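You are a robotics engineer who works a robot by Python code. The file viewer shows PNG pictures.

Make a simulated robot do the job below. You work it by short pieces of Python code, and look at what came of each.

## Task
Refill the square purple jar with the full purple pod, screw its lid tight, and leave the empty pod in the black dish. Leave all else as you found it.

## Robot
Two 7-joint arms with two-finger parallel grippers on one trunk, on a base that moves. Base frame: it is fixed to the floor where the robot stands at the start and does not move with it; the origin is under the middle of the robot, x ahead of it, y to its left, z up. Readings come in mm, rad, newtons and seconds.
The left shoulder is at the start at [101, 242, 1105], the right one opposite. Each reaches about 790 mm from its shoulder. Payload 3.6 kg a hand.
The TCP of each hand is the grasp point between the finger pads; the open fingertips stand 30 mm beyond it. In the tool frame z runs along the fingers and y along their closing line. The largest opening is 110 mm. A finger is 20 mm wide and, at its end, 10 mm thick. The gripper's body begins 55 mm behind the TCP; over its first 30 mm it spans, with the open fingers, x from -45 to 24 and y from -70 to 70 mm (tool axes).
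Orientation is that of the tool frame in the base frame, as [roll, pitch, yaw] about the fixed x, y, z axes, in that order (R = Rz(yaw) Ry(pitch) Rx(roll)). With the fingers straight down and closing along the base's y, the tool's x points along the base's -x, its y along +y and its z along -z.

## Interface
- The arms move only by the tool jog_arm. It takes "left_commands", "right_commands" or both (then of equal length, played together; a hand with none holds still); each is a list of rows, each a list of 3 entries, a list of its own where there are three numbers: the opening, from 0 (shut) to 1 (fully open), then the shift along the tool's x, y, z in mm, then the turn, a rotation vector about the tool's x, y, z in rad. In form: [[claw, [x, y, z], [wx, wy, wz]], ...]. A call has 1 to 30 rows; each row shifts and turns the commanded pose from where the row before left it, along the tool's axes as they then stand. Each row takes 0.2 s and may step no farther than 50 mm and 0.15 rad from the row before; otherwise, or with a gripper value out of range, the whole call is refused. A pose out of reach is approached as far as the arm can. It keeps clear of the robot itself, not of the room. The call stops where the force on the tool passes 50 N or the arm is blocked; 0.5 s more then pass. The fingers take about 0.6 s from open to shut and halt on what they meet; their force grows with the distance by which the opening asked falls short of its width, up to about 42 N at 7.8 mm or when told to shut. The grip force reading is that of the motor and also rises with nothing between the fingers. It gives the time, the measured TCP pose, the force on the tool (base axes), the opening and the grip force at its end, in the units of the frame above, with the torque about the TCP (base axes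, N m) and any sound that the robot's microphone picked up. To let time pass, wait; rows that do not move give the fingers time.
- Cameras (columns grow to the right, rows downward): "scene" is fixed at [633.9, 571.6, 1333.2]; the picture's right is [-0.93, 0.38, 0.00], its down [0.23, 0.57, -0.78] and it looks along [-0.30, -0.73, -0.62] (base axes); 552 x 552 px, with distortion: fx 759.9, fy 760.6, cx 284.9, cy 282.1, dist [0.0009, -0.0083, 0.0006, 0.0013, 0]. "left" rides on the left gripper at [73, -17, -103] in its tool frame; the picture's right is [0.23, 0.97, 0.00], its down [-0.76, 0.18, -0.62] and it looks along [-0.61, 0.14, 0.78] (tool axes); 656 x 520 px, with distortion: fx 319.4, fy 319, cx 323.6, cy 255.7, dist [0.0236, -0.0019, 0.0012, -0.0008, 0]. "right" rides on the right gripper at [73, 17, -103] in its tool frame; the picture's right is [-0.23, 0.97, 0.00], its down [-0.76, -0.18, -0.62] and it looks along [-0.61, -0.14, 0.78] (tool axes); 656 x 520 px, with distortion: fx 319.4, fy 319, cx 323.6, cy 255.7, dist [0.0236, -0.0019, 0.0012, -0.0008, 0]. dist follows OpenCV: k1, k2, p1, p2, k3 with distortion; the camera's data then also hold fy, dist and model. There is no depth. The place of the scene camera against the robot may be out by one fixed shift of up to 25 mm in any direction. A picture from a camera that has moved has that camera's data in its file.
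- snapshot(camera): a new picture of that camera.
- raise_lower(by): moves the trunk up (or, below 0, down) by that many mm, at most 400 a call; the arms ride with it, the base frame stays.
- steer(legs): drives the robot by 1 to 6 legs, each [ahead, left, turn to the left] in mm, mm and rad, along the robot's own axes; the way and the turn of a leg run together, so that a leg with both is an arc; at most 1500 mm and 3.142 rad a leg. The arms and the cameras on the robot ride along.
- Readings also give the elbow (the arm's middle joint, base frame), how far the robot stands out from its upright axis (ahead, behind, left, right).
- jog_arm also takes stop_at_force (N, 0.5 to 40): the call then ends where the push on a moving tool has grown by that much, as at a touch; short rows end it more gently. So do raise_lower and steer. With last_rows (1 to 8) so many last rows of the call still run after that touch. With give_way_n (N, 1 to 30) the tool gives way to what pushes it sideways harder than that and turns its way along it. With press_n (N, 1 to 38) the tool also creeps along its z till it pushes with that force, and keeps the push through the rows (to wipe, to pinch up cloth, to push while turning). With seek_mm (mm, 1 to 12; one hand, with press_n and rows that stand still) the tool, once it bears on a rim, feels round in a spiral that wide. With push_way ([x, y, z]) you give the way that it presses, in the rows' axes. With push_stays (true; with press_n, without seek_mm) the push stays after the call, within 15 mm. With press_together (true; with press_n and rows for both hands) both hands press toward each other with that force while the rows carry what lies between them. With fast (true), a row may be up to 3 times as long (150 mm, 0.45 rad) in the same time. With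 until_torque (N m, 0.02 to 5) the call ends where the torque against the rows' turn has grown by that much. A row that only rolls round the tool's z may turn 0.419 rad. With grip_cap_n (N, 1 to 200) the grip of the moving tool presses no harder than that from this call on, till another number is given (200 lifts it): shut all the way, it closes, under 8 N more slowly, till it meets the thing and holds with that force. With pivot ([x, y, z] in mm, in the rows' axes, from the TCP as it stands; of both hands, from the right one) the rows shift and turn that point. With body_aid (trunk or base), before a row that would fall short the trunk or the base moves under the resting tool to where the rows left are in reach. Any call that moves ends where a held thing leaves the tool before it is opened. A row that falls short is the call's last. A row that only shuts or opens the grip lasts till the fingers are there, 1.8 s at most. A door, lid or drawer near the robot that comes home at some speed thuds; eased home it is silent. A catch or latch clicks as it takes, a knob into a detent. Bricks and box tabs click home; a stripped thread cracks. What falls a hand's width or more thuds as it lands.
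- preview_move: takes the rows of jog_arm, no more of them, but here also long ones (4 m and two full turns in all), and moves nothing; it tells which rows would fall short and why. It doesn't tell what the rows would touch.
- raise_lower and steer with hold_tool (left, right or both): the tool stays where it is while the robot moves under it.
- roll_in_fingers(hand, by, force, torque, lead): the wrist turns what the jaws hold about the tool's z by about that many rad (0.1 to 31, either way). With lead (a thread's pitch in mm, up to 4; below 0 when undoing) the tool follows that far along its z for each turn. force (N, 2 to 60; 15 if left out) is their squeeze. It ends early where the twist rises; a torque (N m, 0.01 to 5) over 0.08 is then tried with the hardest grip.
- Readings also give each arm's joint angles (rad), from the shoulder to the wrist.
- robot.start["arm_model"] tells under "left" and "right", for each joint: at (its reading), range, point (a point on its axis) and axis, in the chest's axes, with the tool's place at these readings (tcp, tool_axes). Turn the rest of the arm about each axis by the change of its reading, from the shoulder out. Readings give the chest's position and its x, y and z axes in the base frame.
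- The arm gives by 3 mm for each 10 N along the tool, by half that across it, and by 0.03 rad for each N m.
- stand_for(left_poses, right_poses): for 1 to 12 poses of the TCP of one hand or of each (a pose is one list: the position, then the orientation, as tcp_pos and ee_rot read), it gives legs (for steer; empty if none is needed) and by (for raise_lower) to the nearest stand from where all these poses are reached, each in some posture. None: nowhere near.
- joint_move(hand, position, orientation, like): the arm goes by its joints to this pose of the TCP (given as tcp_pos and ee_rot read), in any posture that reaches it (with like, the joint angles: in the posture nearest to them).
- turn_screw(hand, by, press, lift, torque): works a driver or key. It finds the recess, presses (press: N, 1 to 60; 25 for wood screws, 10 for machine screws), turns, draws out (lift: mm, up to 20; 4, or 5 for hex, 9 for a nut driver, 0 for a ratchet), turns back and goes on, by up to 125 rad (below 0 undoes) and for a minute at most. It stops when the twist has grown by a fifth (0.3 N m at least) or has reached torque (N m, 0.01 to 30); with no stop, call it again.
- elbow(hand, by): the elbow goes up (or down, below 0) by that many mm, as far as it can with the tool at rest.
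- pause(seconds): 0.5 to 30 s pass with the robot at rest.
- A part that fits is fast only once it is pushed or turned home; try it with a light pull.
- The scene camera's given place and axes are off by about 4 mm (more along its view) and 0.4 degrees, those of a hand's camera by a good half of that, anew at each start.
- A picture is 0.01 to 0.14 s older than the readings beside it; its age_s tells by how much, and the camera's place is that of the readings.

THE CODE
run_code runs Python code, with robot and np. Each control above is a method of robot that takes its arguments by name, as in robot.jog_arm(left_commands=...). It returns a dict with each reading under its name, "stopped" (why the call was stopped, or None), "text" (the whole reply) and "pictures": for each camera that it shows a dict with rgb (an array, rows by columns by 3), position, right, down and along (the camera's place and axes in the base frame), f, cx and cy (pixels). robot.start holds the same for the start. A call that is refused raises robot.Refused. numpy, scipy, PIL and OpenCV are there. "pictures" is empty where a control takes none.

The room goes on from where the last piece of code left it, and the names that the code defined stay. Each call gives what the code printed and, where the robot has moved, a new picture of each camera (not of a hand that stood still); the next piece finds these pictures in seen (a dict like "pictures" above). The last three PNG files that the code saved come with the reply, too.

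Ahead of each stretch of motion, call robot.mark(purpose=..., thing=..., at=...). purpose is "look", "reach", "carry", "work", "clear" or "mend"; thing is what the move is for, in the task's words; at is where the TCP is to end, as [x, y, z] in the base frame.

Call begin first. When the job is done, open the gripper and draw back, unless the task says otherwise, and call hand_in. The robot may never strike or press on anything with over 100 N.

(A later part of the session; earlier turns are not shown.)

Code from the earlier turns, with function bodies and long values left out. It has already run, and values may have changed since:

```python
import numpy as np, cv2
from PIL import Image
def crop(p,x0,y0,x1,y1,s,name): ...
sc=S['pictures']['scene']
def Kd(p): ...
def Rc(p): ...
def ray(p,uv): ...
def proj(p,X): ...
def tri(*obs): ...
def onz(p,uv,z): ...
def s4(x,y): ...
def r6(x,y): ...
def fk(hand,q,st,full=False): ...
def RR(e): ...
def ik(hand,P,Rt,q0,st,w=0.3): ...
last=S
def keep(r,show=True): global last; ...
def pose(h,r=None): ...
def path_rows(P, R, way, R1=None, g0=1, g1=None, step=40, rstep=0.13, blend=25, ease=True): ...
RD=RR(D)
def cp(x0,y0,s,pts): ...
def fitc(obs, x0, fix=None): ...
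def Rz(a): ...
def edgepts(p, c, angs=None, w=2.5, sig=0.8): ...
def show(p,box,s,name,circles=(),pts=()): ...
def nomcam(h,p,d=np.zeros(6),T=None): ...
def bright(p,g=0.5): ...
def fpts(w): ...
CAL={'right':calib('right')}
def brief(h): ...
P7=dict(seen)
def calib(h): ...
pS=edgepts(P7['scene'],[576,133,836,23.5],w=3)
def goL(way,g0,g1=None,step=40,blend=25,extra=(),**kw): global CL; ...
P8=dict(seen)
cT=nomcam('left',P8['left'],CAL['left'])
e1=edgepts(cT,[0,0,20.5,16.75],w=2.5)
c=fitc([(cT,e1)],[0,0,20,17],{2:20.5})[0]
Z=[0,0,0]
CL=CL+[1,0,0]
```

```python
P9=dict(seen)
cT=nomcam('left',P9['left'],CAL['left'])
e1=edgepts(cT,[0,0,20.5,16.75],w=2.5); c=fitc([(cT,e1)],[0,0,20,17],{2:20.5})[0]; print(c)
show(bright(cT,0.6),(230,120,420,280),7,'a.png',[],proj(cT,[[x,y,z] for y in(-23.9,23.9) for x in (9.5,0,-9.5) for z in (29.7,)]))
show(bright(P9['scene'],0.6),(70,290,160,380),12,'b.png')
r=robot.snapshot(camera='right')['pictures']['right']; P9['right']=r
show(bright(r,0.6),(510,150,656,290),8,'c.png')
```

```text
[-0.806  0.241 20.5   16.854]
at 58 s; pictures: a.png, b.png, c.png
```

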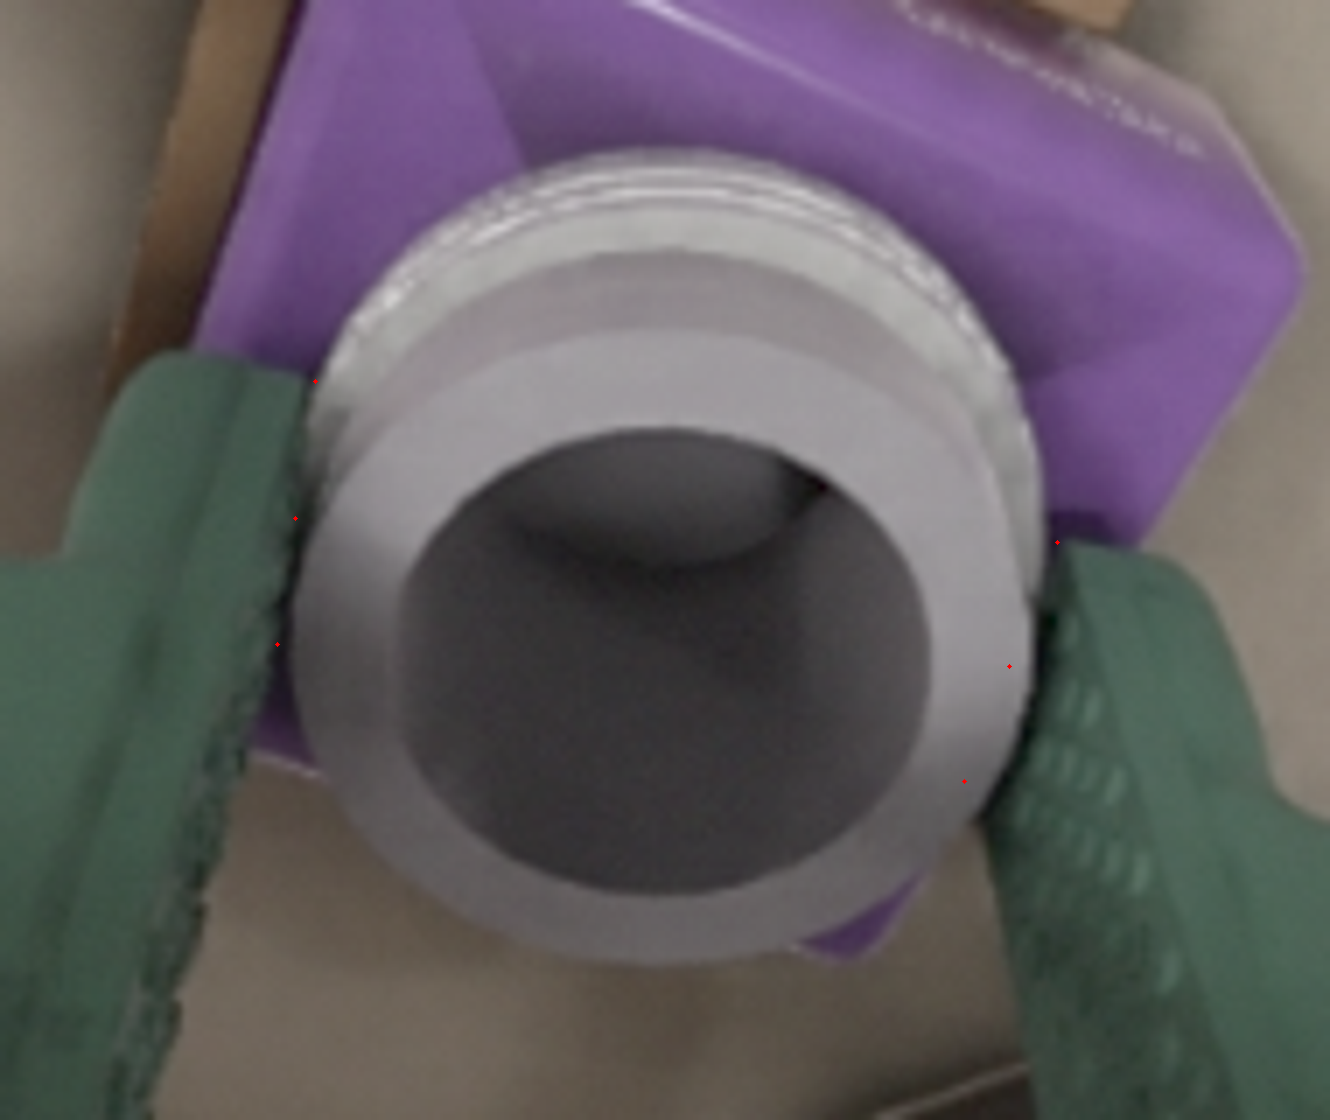

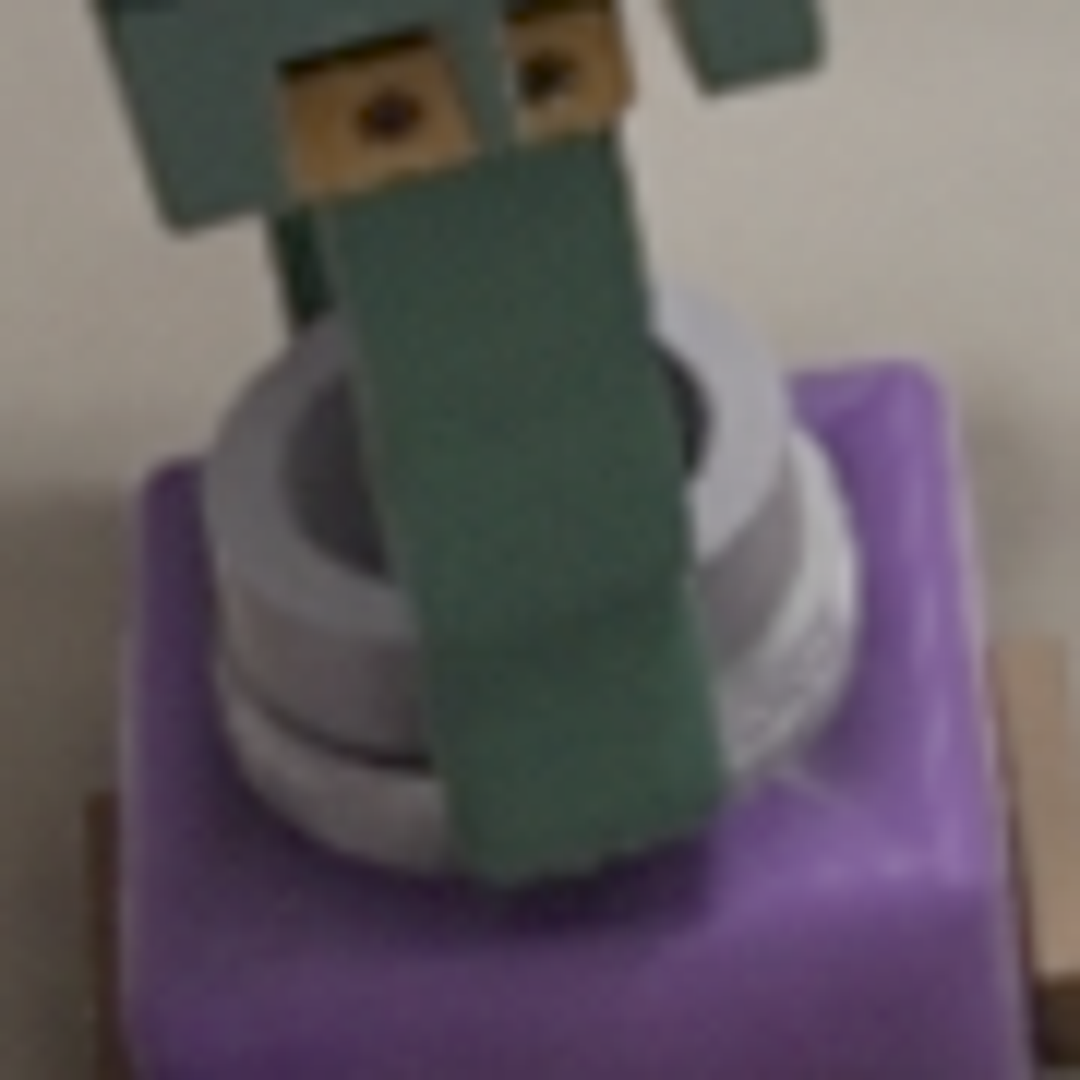

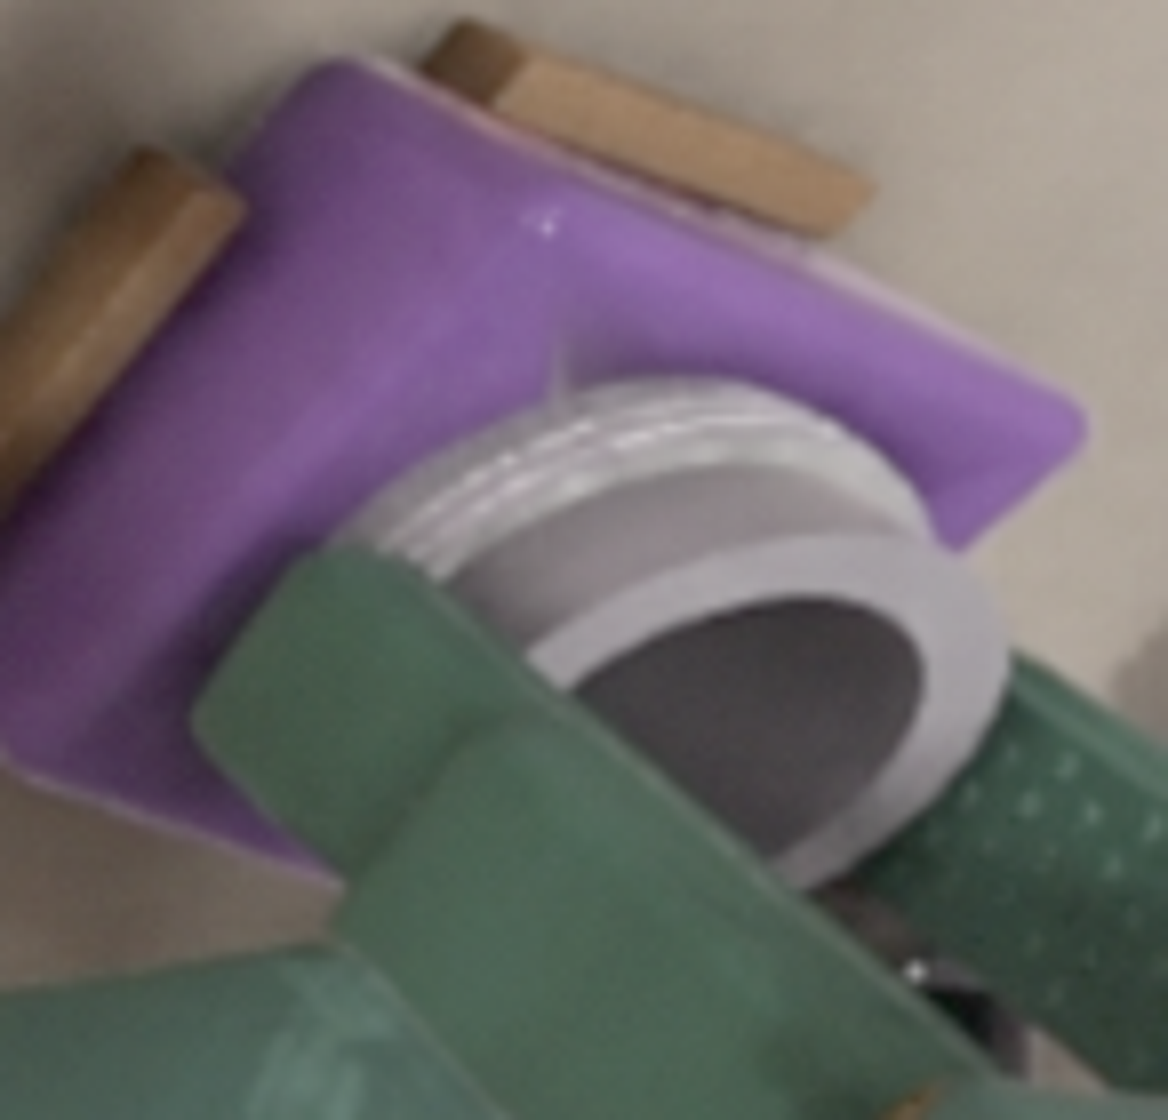

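```python
robot.mark(purpose='mend',thing='empty pod',at=[581.3,7.7,868])
keep(robot.jog_arm(left_commands=[[0.48,Z,Z],[0.48,[0.7,0,-3],Z],[0,Z,Z],[0,Z,Z]],grip_cap_n=18),False); brief('left'); CL=CL+[-0.7,0,3]
Gjar=last; CJ=CL.copy()
P10={'left':robot.snapshot(camera='left')['pictures']['left']}
if 41<last['left_grip_width']<46:
    robot.mark(purpose='carry',thing='empty pod',at=[581.3,7.7,918])
    goL([[581.3,7.7,918]],0,step=10,stop_at_force=3)
```

```text
None {'left_tcp_pos': [580.7, 6.9, 869.0], 'left_ee_rot': [3.138, -0.002, 3.14], 'left_wrist_force': [-1.6, 0.7, 1.0], 'left_mean force': [-0.39, 0.56, 1.35], 'left_moment': [0.01, 0.08, -0.02], 'left_grip_width': 43.4, 'left_grip_force': 15.5, 'left_joint angles': [1.929, 0.197, -1.873, 1.651, -1.909, 1.534, -2.176], "left joints allow a turn about the tool's z of": [0.873, -5.585]} ['time: 60.7']
None {'left_tcp_pos': [580.8, 6.8, 917.7], 'left_ee_rot': [3.14, -0.001, 3.14], 'left_wrist_force': [0.1, -0.3, -0.4], 'left_moment': [0.04, 0.02, 0.06], 'left_grip_width': 43.4, 'left_grip_force': 15.0, 'left_joint angles': [2.025, 0.209, -1.829, 1.663, -1.843, 1.611, -2.224], "left joints allow a turn about the tool's z of": [0.698, -5.76]} ['time: 63.2']
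at 63 s; pictures: scene, left
```

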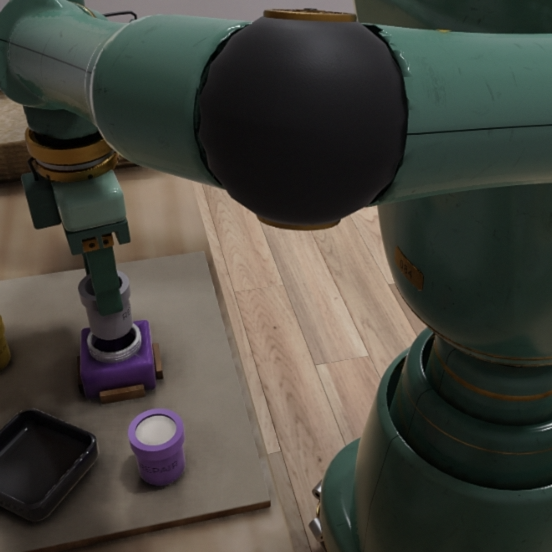

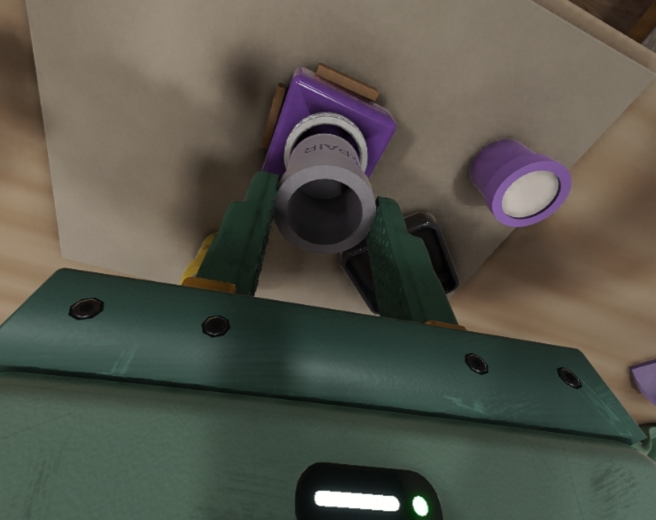

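```python
P11=dict(seen); G11=last
for nm,pp in (('in jar',P10['left']),('lifted',P11['left'])):
    cT=nomcam('left',pp,CAL['left'])
    e1=edgepts(cT,[0,0,22,16.75],w=2.5); c=fitc([(cT,e1)],[0,0,20,17],{2:22})[0]; print(nm,c)
cL=nomcam('left',P11['left'],CAL['left'],(CL,RD))
show(bright(cL,0.7),(250,90,470,330),5,'a.png',[[580,7.7,835,25.5],[580,7.7,835,21]])
show(bright(P11['scene'],0.7),(50,260,180,410),7,'b.png')
r=robot.snapshot(camera='right')['pictures']['right']; P11['right']=r
show(bright(r,0.6),(490,150,656,330),6,'c.png')
```

```text
in jar [-0.285  0.314 22.    16.552]
lifted [-0.323  0.259 22.    16.573]
at 63 s; pictures: a.png, b.png, c.png
```

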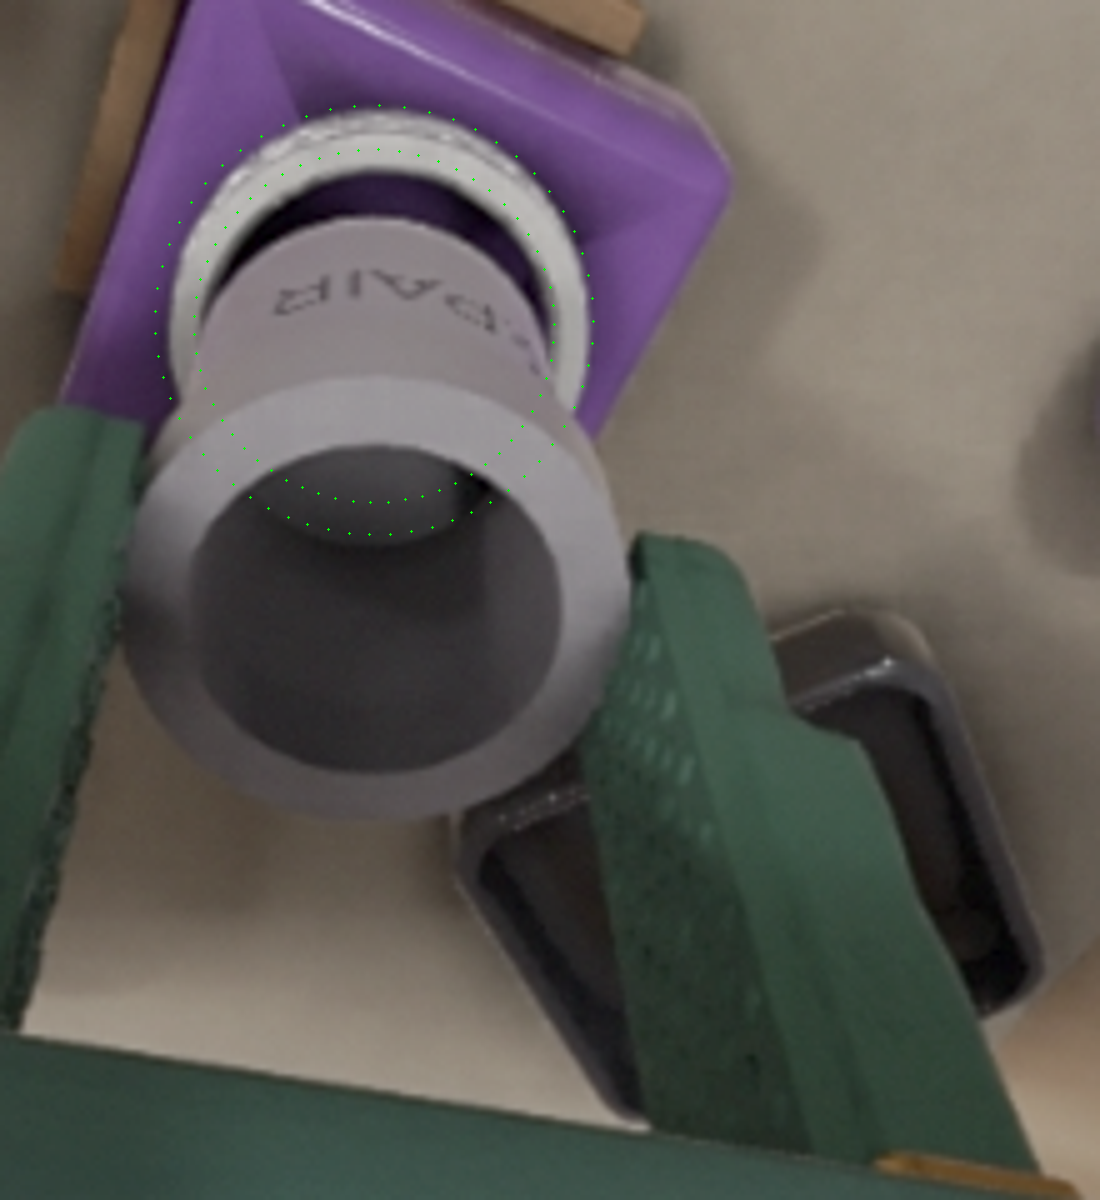

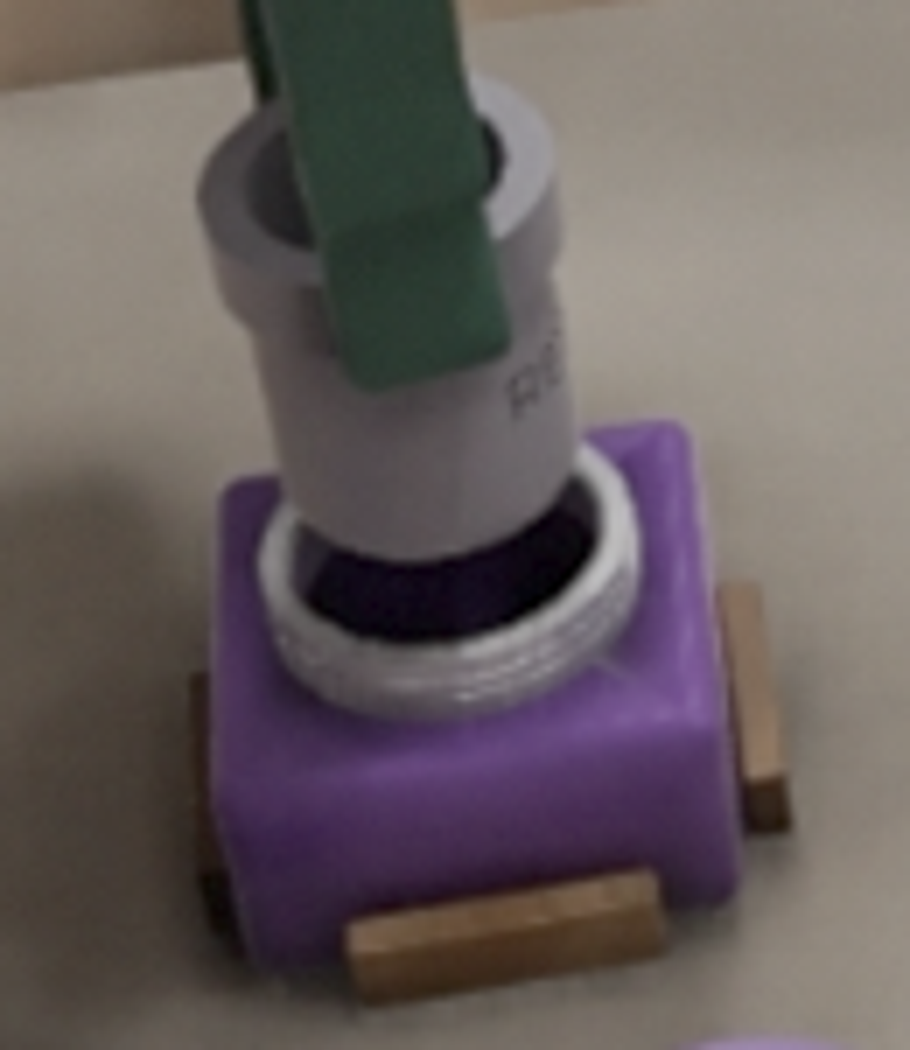

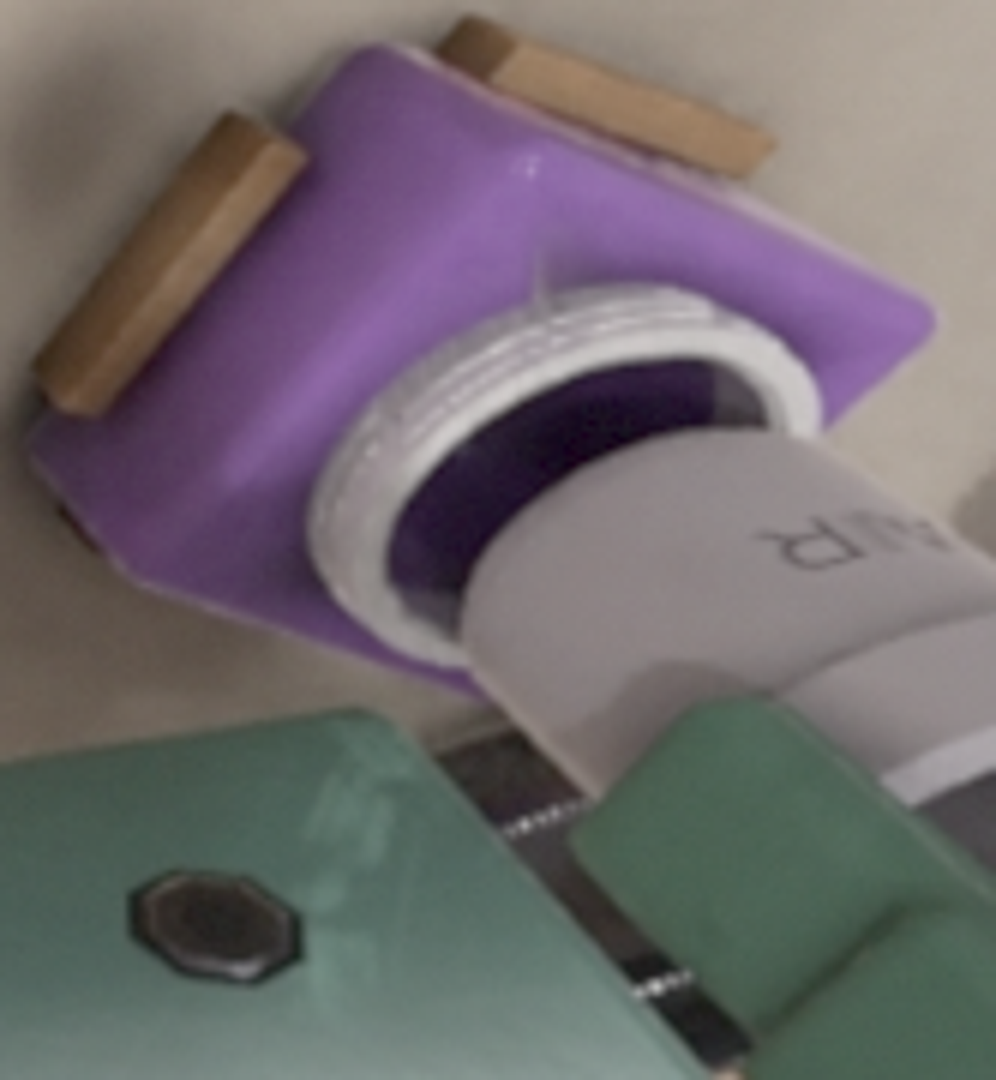

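```python
robot.mark(purpose='carry',thing='empty pod',at=[677,98,861])
goL([[677,98,918],[677,98,868]],0,step=28,blend=30)
if not last['stopped']:
    keep(robot.jog_arm(left_commands=[[0,[0,0,1.5],Z]]*9,stop_at_force=2),False); brief('left')
```

```text
None {'left_tcp_pos': [677.3, 97.3, 867.9], 'left_ee_rot': [3.138, -0.001, 3.14], 'left_wrist_force': [0.2, -0.3, -0.1], 'left_moment': [0.0, -0.02, 0.0], 'left_grip_width': 43.4, 'left_grip_force': 15.5, 'left_joint angles': [1.929, 0.325, -1.932, 1.379, -1.831, 1.532, -2.59], "left joints allow a turn about the tool's z of": [0.349, -5.934]} ['time: 65.3']
stopped in row 4 (left hand): the force on the tool changed by as much as was asked; the commanded pose now lies on the row's line, as far along as the tool got {'left_tcp_pos': [677.0, 98.4, 866.4], 'left_ee_rot': [3.14, -0.001, 3.14], 'left_wrist_force': [0.6, -0.5, -0.4], 'left_moment': [0.0, 0.0, 0.03], 'left_grip_width': 43.4, 'left_grip_force': 14.6, 'left_joint angles': [1.925, 0.325, -1.932, 1.377, -1.831, 1.529, -2.588], "left joints allow a turn about the tool's z of": [0.349, -5.934]} ['time: 66.5', "stopped in row 4 (left hand): the force on the tool changed by as much as was asked; the commanded pose now lies on the row's line, as far along as the tool got"]
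at 66 s; pictures: scene, left
```

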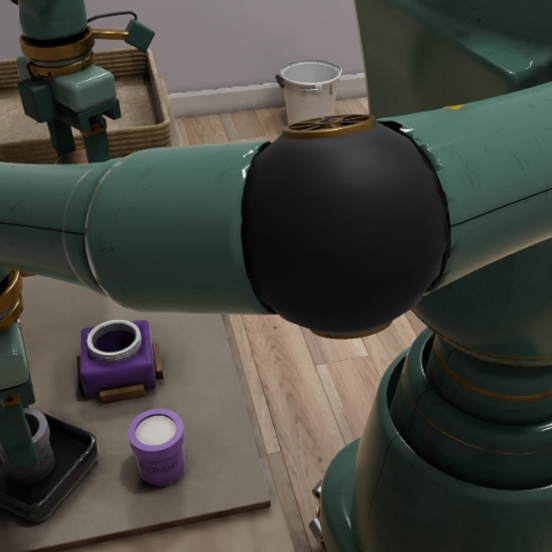

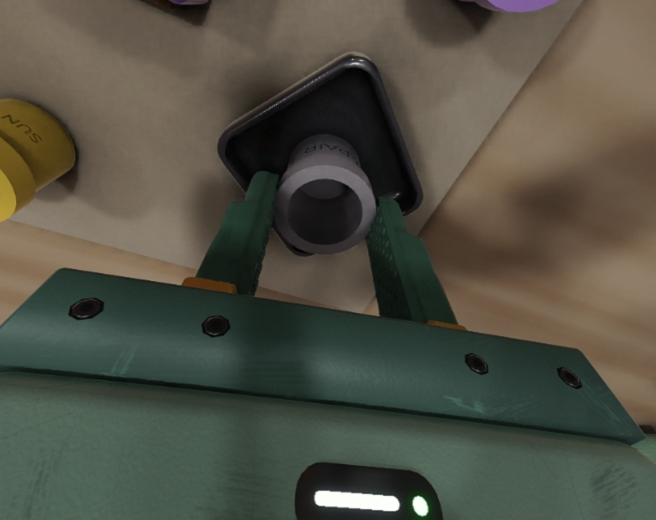

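```python
P12=dict(seen)
keep(robot.jog_arm(left_commands=[[0,[0,0,1.3],Z]]*9,stop_at_force=4),False); brief('left')
```

```text
stopped in row 3 (left hand): the force on the tool changed by as much as was asked; the commanded pose now lies on the row's line, as far along as the tool got {'left_tcp_pos': [677.4, 98.4, 866.4], 'left_ee_rot': [3.138, -0.001, 3.14], 'left_wrist_force': [-0.3, 0.3, 0.4], 'left_moment': [-0.02, 0.04, -0.03], 'left_grip_width': 43.4, 'left_grip_force': 15.1, 'left_joint angles': [1.925, 0.323, -1.932, 1.375, -1.831, 1.529, -2.59], "left joints allow a turn about the tool's z of": [0.349, -5.934]} ['time: 67.7', "stopped in row 3 (left hand): the force on the tool changed by as much as was asked; the commanded pose now lies on the row's line, as far along as the tool got"]
at 68 s; pictures: scene
```

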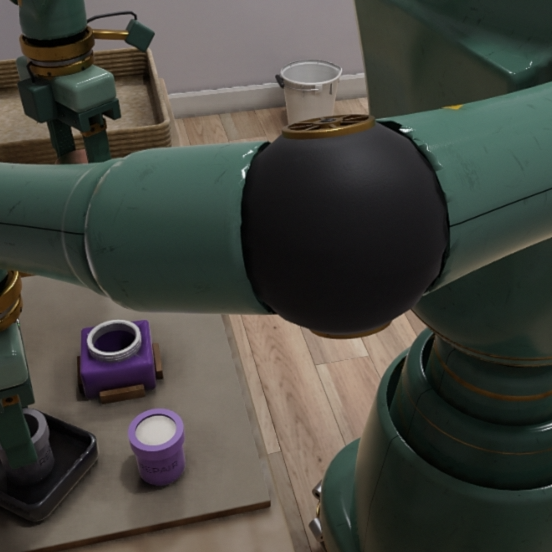

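```python
obs=[]
for pp,C in ((P7['left'],[581,7,925]),(P8['left'],[581,7.7,865]),(P10['left'],[581.3,7.7,868]),(P11['left'],[581.3,7.7,918])):
    c_=nomcam('left',pp,CAL['left'],(np.array(C,float),RD))
    e=edgepts(c_,[573.5,137,838,22.6],w=2.5); obs.append((c_,e))
    print(len(e),fitc([(c_,e)],[574,138,836,22],{3:22.3}),fitc([(c_,e)],[574,138,836,22],{2:839}))
print(fitc(obs,[574,138,836,22]))
P13=dict(seen)
e=edgepts(P13['scene'],[581.7,3.4,835,21.3],w=2.5); cm=fitc([(sc,e)],[581,4,835,21],{2:835}); print('mouth scene',cm)
show(bright(P13['scene'],0.7),(0,300,200,530),5,'a.png',[cm[0]])
for z in (836,839,842): print(fitc([(sc,pS)],[576,133,836,23],{2:z}))
```

```text
48 (array([573.027, 135.097, 840.281,  22.3  ]), 0.3) (array([573.463, 136.105, 839.   ,  22.451]), 0.3)
48 (array([573.82 , 135.278, 839.73 ,  22.3  ]), 0.13) (array([574.191, 136.123, 839.   ,  22.43 ]), 0.13)
48 (array([572.995, 135.887, 838.552,  22.3  ]), 0.13) (array([572.778, 135.383, 839.   ,  22.222]), 0.13)
48 (array([573.143, 135.74 , 839.687,  22.3  ]), 0.33) (array([573.385, 136.3  , 839.   ,  22.381]), 0.33)
(array([573.797, 136.768, 838.186,  22.489]), 0.49)
mouth scene (array([582.048,   5.647, 835.   ,  21.005]), 0.23)
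(array([573.86 , 134.221, 836.   ,  23.362]), 0.11)
(array([574.222, 136.86 , 839.   ,  23.221]), 0.1)
(array([574.585, 139.499, 842.   ,  23.08 ]), 0.1)
at 68 s; pictures: a.png
```

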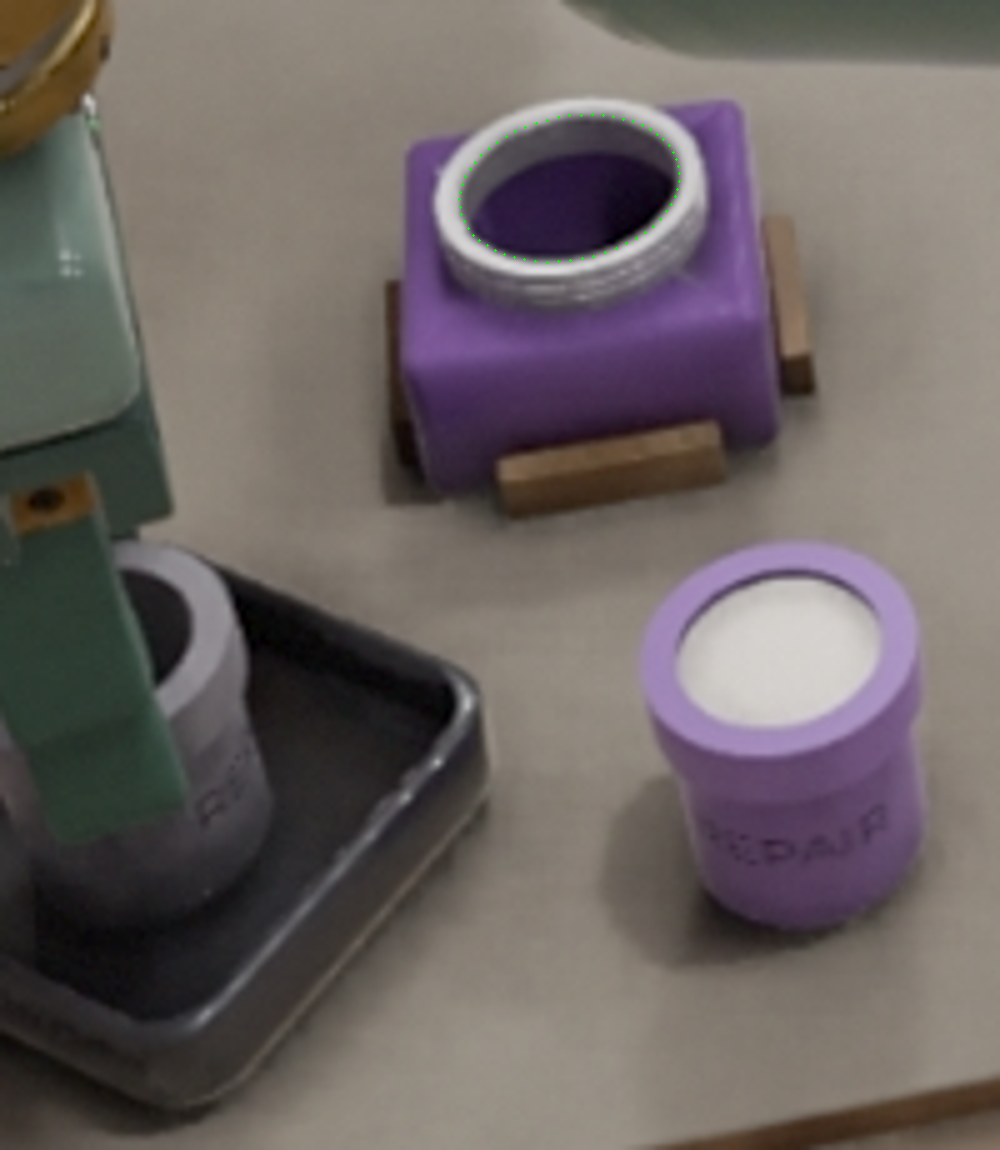

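```python
CL=np.array([677,98,866.4])
robot.mark(purpose='clear',thing='empty pod',at=[677,98,900])
keep(robot.jog_arm(left_commands=[[0.56,Z,Z]]),False); brief('left')
robot.mark(purpose='reach',thing='full purple pod',at=[573.3,135.6,861.5])
goL([[677,98,902],[573.3,135.6,902],[573.3,135.6,861.5]],0.56,step=22,blend=20)
```

```text
None {'left_tcp_pos': [677.4, 98.5, 864.2], 'left_ee_rot': [3.138, -0.002, 3.14], 'left_wrist_force': [0.3, -0.1, -0.9], 'left_mean force': [0.21, 0.19, 0.68], 'left_moment': [-0.01, -0.03, 0.02], 'left_grip_width': 61.4, 'left_grip_force': 0.2, 'left_joint angles': [1.923, 0.325, -1.932, 1.377, -1.831, 1.529, -2.588], "left joints allow a turn about the tool's z of": [0.349, -5.934]} ['time: 68.2']
None {'left_tcp_pos': [573.4, 135.1, 860.1], 'left_ee_rot': [3.138, -0.002, 3.14], 'left_wrist_force': [0.2, 0.7, 0.3], 'left_moment': [0.01, 0.0, 0.02], 'left_grip_width': 61.4, 'left_grip_force': 0.0, 'left_joint angles': [1.972, 0.578, -1.965, 1.92, -1.958, 1.478, -2.267], "left joints allow a turn about the tool's z of": [0.698, -5.76]} ['time: 70.8']
at 71 s; pictures: scene, left
```

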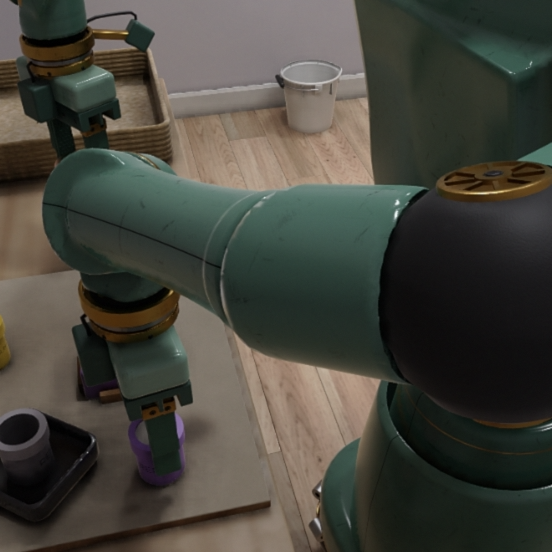

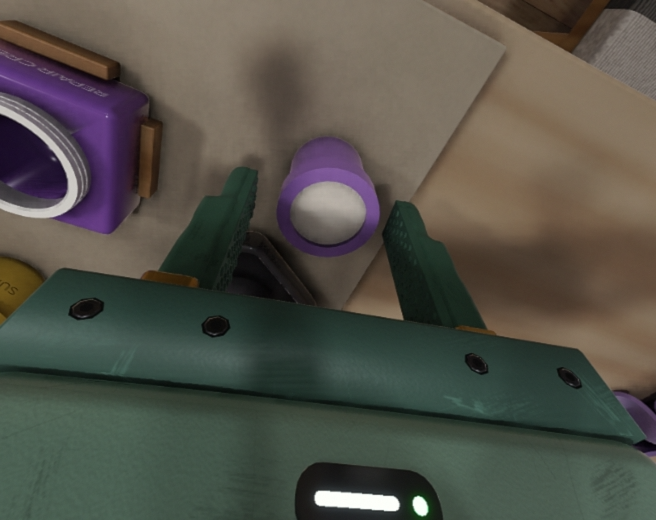

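```python
P14=dict(seen)
cT=nomcam('left',P14['left'],CAL['left'])
e1=edgepts(cT,[0,0,22,22.3],w=3); c=fitc([(cT,e1)],[0,0,20,22],{2:22}); print(c,fitc([(cT,e1)],[0,0,20,22],{3:22.3}))
show(bright(cT,0.7),(200,90,440,300),5,'a.png',[c[0]],e1)
cT=nomcam('left',P11['left'],CAL['left'])
e1=edgepts(cT,[-.3,.3,22,22.3],w=1); print('empty',fitc([(cT,e1)],[0,0,20,22],{2:22}))
```

```text
(array([-1.012,  1.792, 22.   , 23.029]), 0.82) (array([ 1.343,  1.196, 17.99 , 22.3  ]), 0.8)
empty (array([-0.329,  0.268, 22.   , 22.391]), 0.26)
at 71 s; pictures: a.png
```

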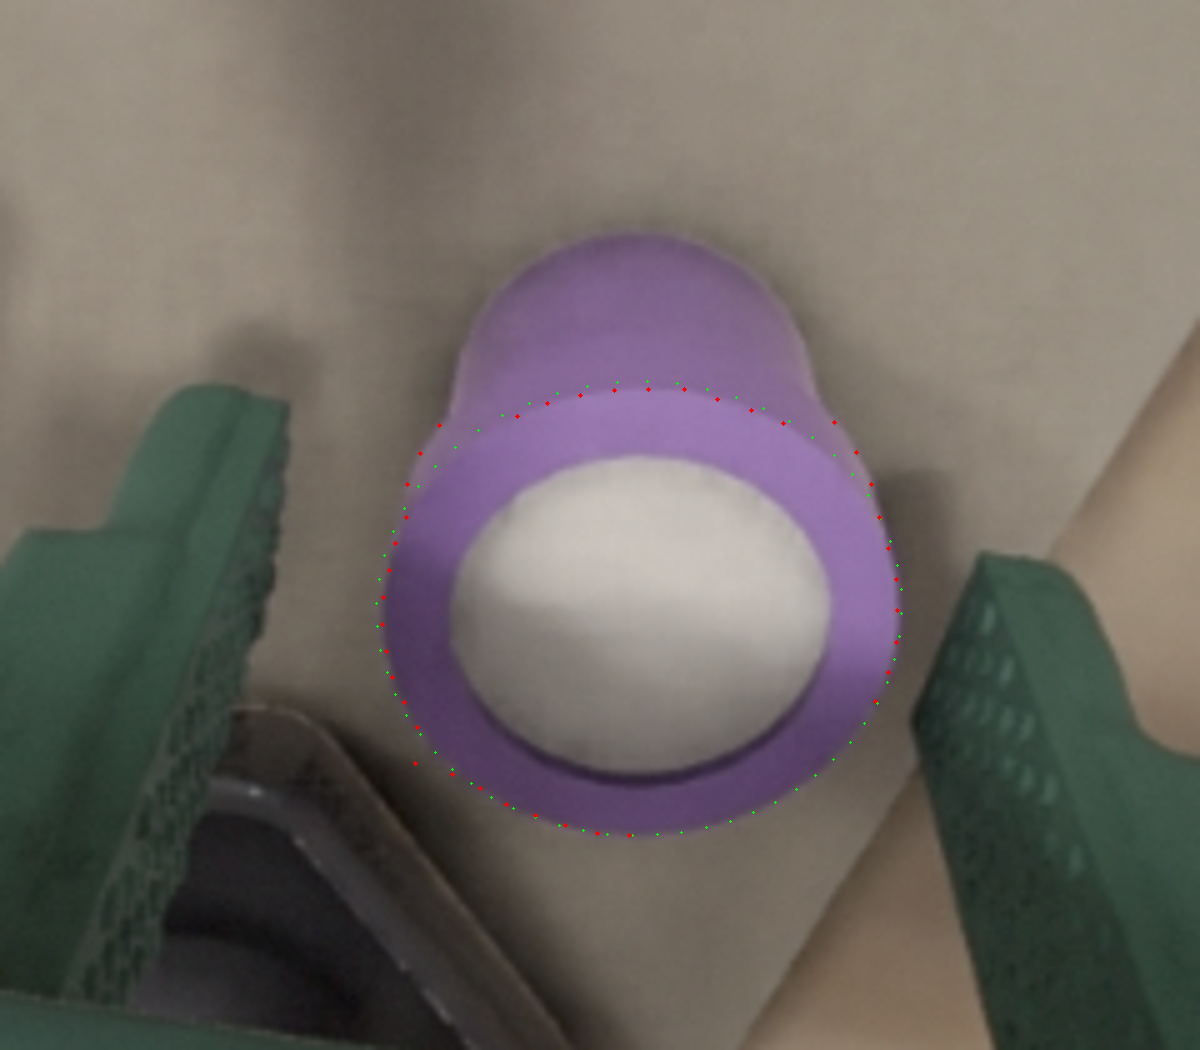

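```python
def rfit(p,e,x0,fix,n=3):
    for _ in range(n):
        c,_r=fitc([(p,e)],x0,fix)
        d=np.array([np.linalg.norm(onz(p,uv,c[2])[:2]-c[:2])-c[3] for uv in e]); d-=np.median(d)
        t=max(0.25,2.2*np.median(abs(d))); e=[u for u,k in zip(e,d) if abs(k)<t]
    return fitc([(p,e)],x0,fix)+(len(e),)
cT=nomcam('left',P14['left'],CAL['left']); print(rfit(cT,edgepts(cT,[-1,1.7,22,22.8],w=1.5),[0,0,20,22],{3:22.35}))
cT=nomcam('left',P11['left'],CAL['left']); print('empty',rfit(cT,edgepts(cT,[-.3,.3,22,22.3],w=1.5),[0,0,20,22],{3:22.35}))
keep(robot.jog_arm(left_commands=[[0.5,[0,1.3,-2.6],Z],[0,Z,Z],[0,Z,Z]],grip_cap_n=22),False); brief('left')
CL=np.array([573.3,136.9,862.4])
P15={'left':robot.snapshot(camera='left')['pictures']['left']}
cT=nomcam('left',P15['left'],CAL['left']); e=edgepts(cT,[-.3,.3,22,22.3],w=1.5); print('full',rfit(cT,e,[0,0,20,22],{3:22.35}),rfit(cT,e,[0,0,20,22],{2:22}))
```

```text
(array([-0.092,  1.633, 20.035, 22.35 ]), 0.08, 43)
empty (array([-0.006,  0.102, 21.396, 22.35 ]), 0.08, 37)
None {'left_tcp_pos': [572.5, 137.3, 861.4], 'left_ee_rot': [-3.14, 0.0, 3.14], 'left_wrist_force': [-0.5, 0.5, 0.1], 'left_mean force': [0.31, -0.07, 0.25], 'left_moment': [-0.01, 0.02, -0.02], 'left_grip_width': 43.5, 'left_grip_force': 19.7, 'left_joint angles': [1.979, 0.588, -1.963, 1.929, -1.957, 1.478, -2.271], "left joints allow a turn about the tool's z of": [0.698, -5.76]} ['time: 72.3']
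full (array([ 0.037,  0.121, 23.281, 22.35 ]), 0.08, 38) (array([ 0.774, -0.054, 22.   , 22.116]), 0.08, 38)
at 72 s; pictures: scene, left
```

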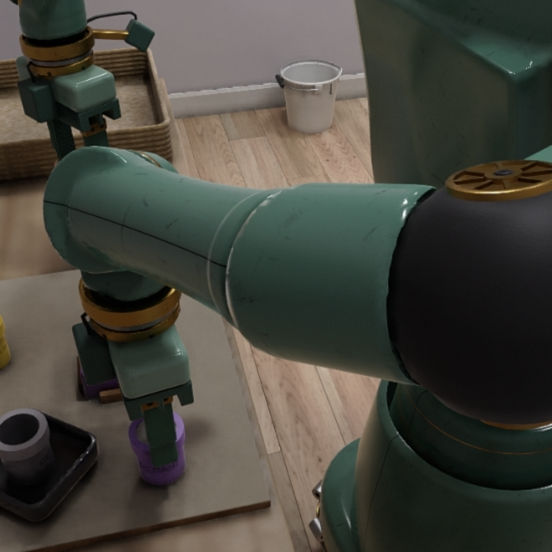

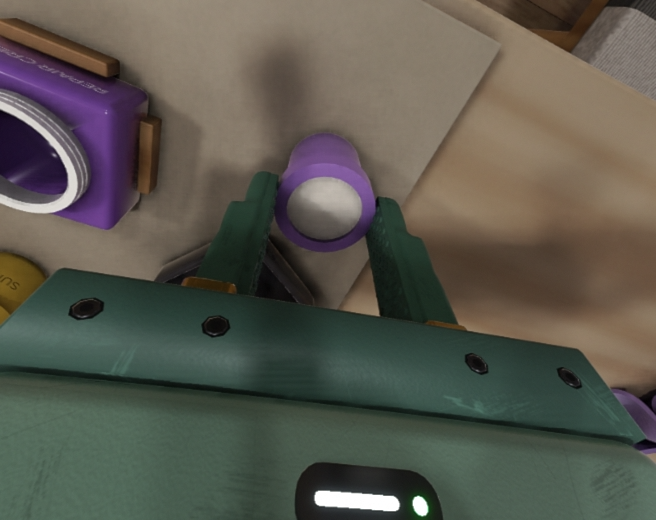

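```python
robot.mark(purpose='carry',thing='full purple pod',at=[581.3,7.7,918])
goL([[573.3,136.9,923],[581.3,7.7,918]],0,step=26,blend=30)
P16={k:robot.snapshot(camera=k)['pictures'][k] for k in ('left','right','scene')}
cT=nomcam('left',P16['left'],CAL['left']); e=edgepts(cT,[0,.1,23.3,22.3],w=1.5); print('full',rfit(cT,e,[0,0,20,22],{3:22.35}))
for nm,pp in (('ref',P11['left']),('now',P16['left'])):
    cT=nomcam('left',pp,CAL['left'])
    e=edgepts(cT,[-0.5,0.3,83,20.3],angs=np.linspace(-1.35,0.9,30),w=2.5); c=rfit(cT,e,[0,0,83,20.3],{2:83,3:20.3}); print(nm,c)
show(bright(cT,0.7),(250,60,410,260),5,'a.png',[c[0]],e)
def side(a,b,box,s,name):
    x0,y0,x1,y1=box
    im=np.hstack([np.asarray(bright(q,0.7)['rgb'])[y0:y1,x0:x1] for q in (a,b)]).astype(np.uint8)
    Image.fromarray(im).resize((im.shape[1]*s,im.shape[0]*s),Image.BICUBIC).save(name)
side(P11['scene'],P16['scene'],(65,262,165,382),8,'b.png'); side(P11['right'],P16['right'],(530,185,656,290),7,'c.png')
```

```text
None {'left_tcp_pos': [579.6, 7.8, 918.8], 'left_ee_rot': [-3.14, 0.0, 3.14], 'left_wrist_force': [0.5, 0.4, -0.1], 'left_moment': [0.0, 0.01, 0.02], 'left_grip_width': 43.5, 'left_grip_force': 19.6, 'left_joint angles': [2.033, 0.213, -1.836, 1.67, -1.834, 1.599, -2.217], "left joints allow a turn about the tool's z of": [0.698, -5.76]} ['time: 74.6']
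full (array([ 0.168,  0.077, 22.956, 22.35 ]), 0.07, 39)
ref (array([ 0.25 ,  0.703, 83.   , 20.3  ]), 0.15, 27)
now (array([ 0.523,  0.049, 83.   , 20.3  ]), 0.1, 25)
at 75 s; pictures: scene, left, a.png, b.png, c.png
```

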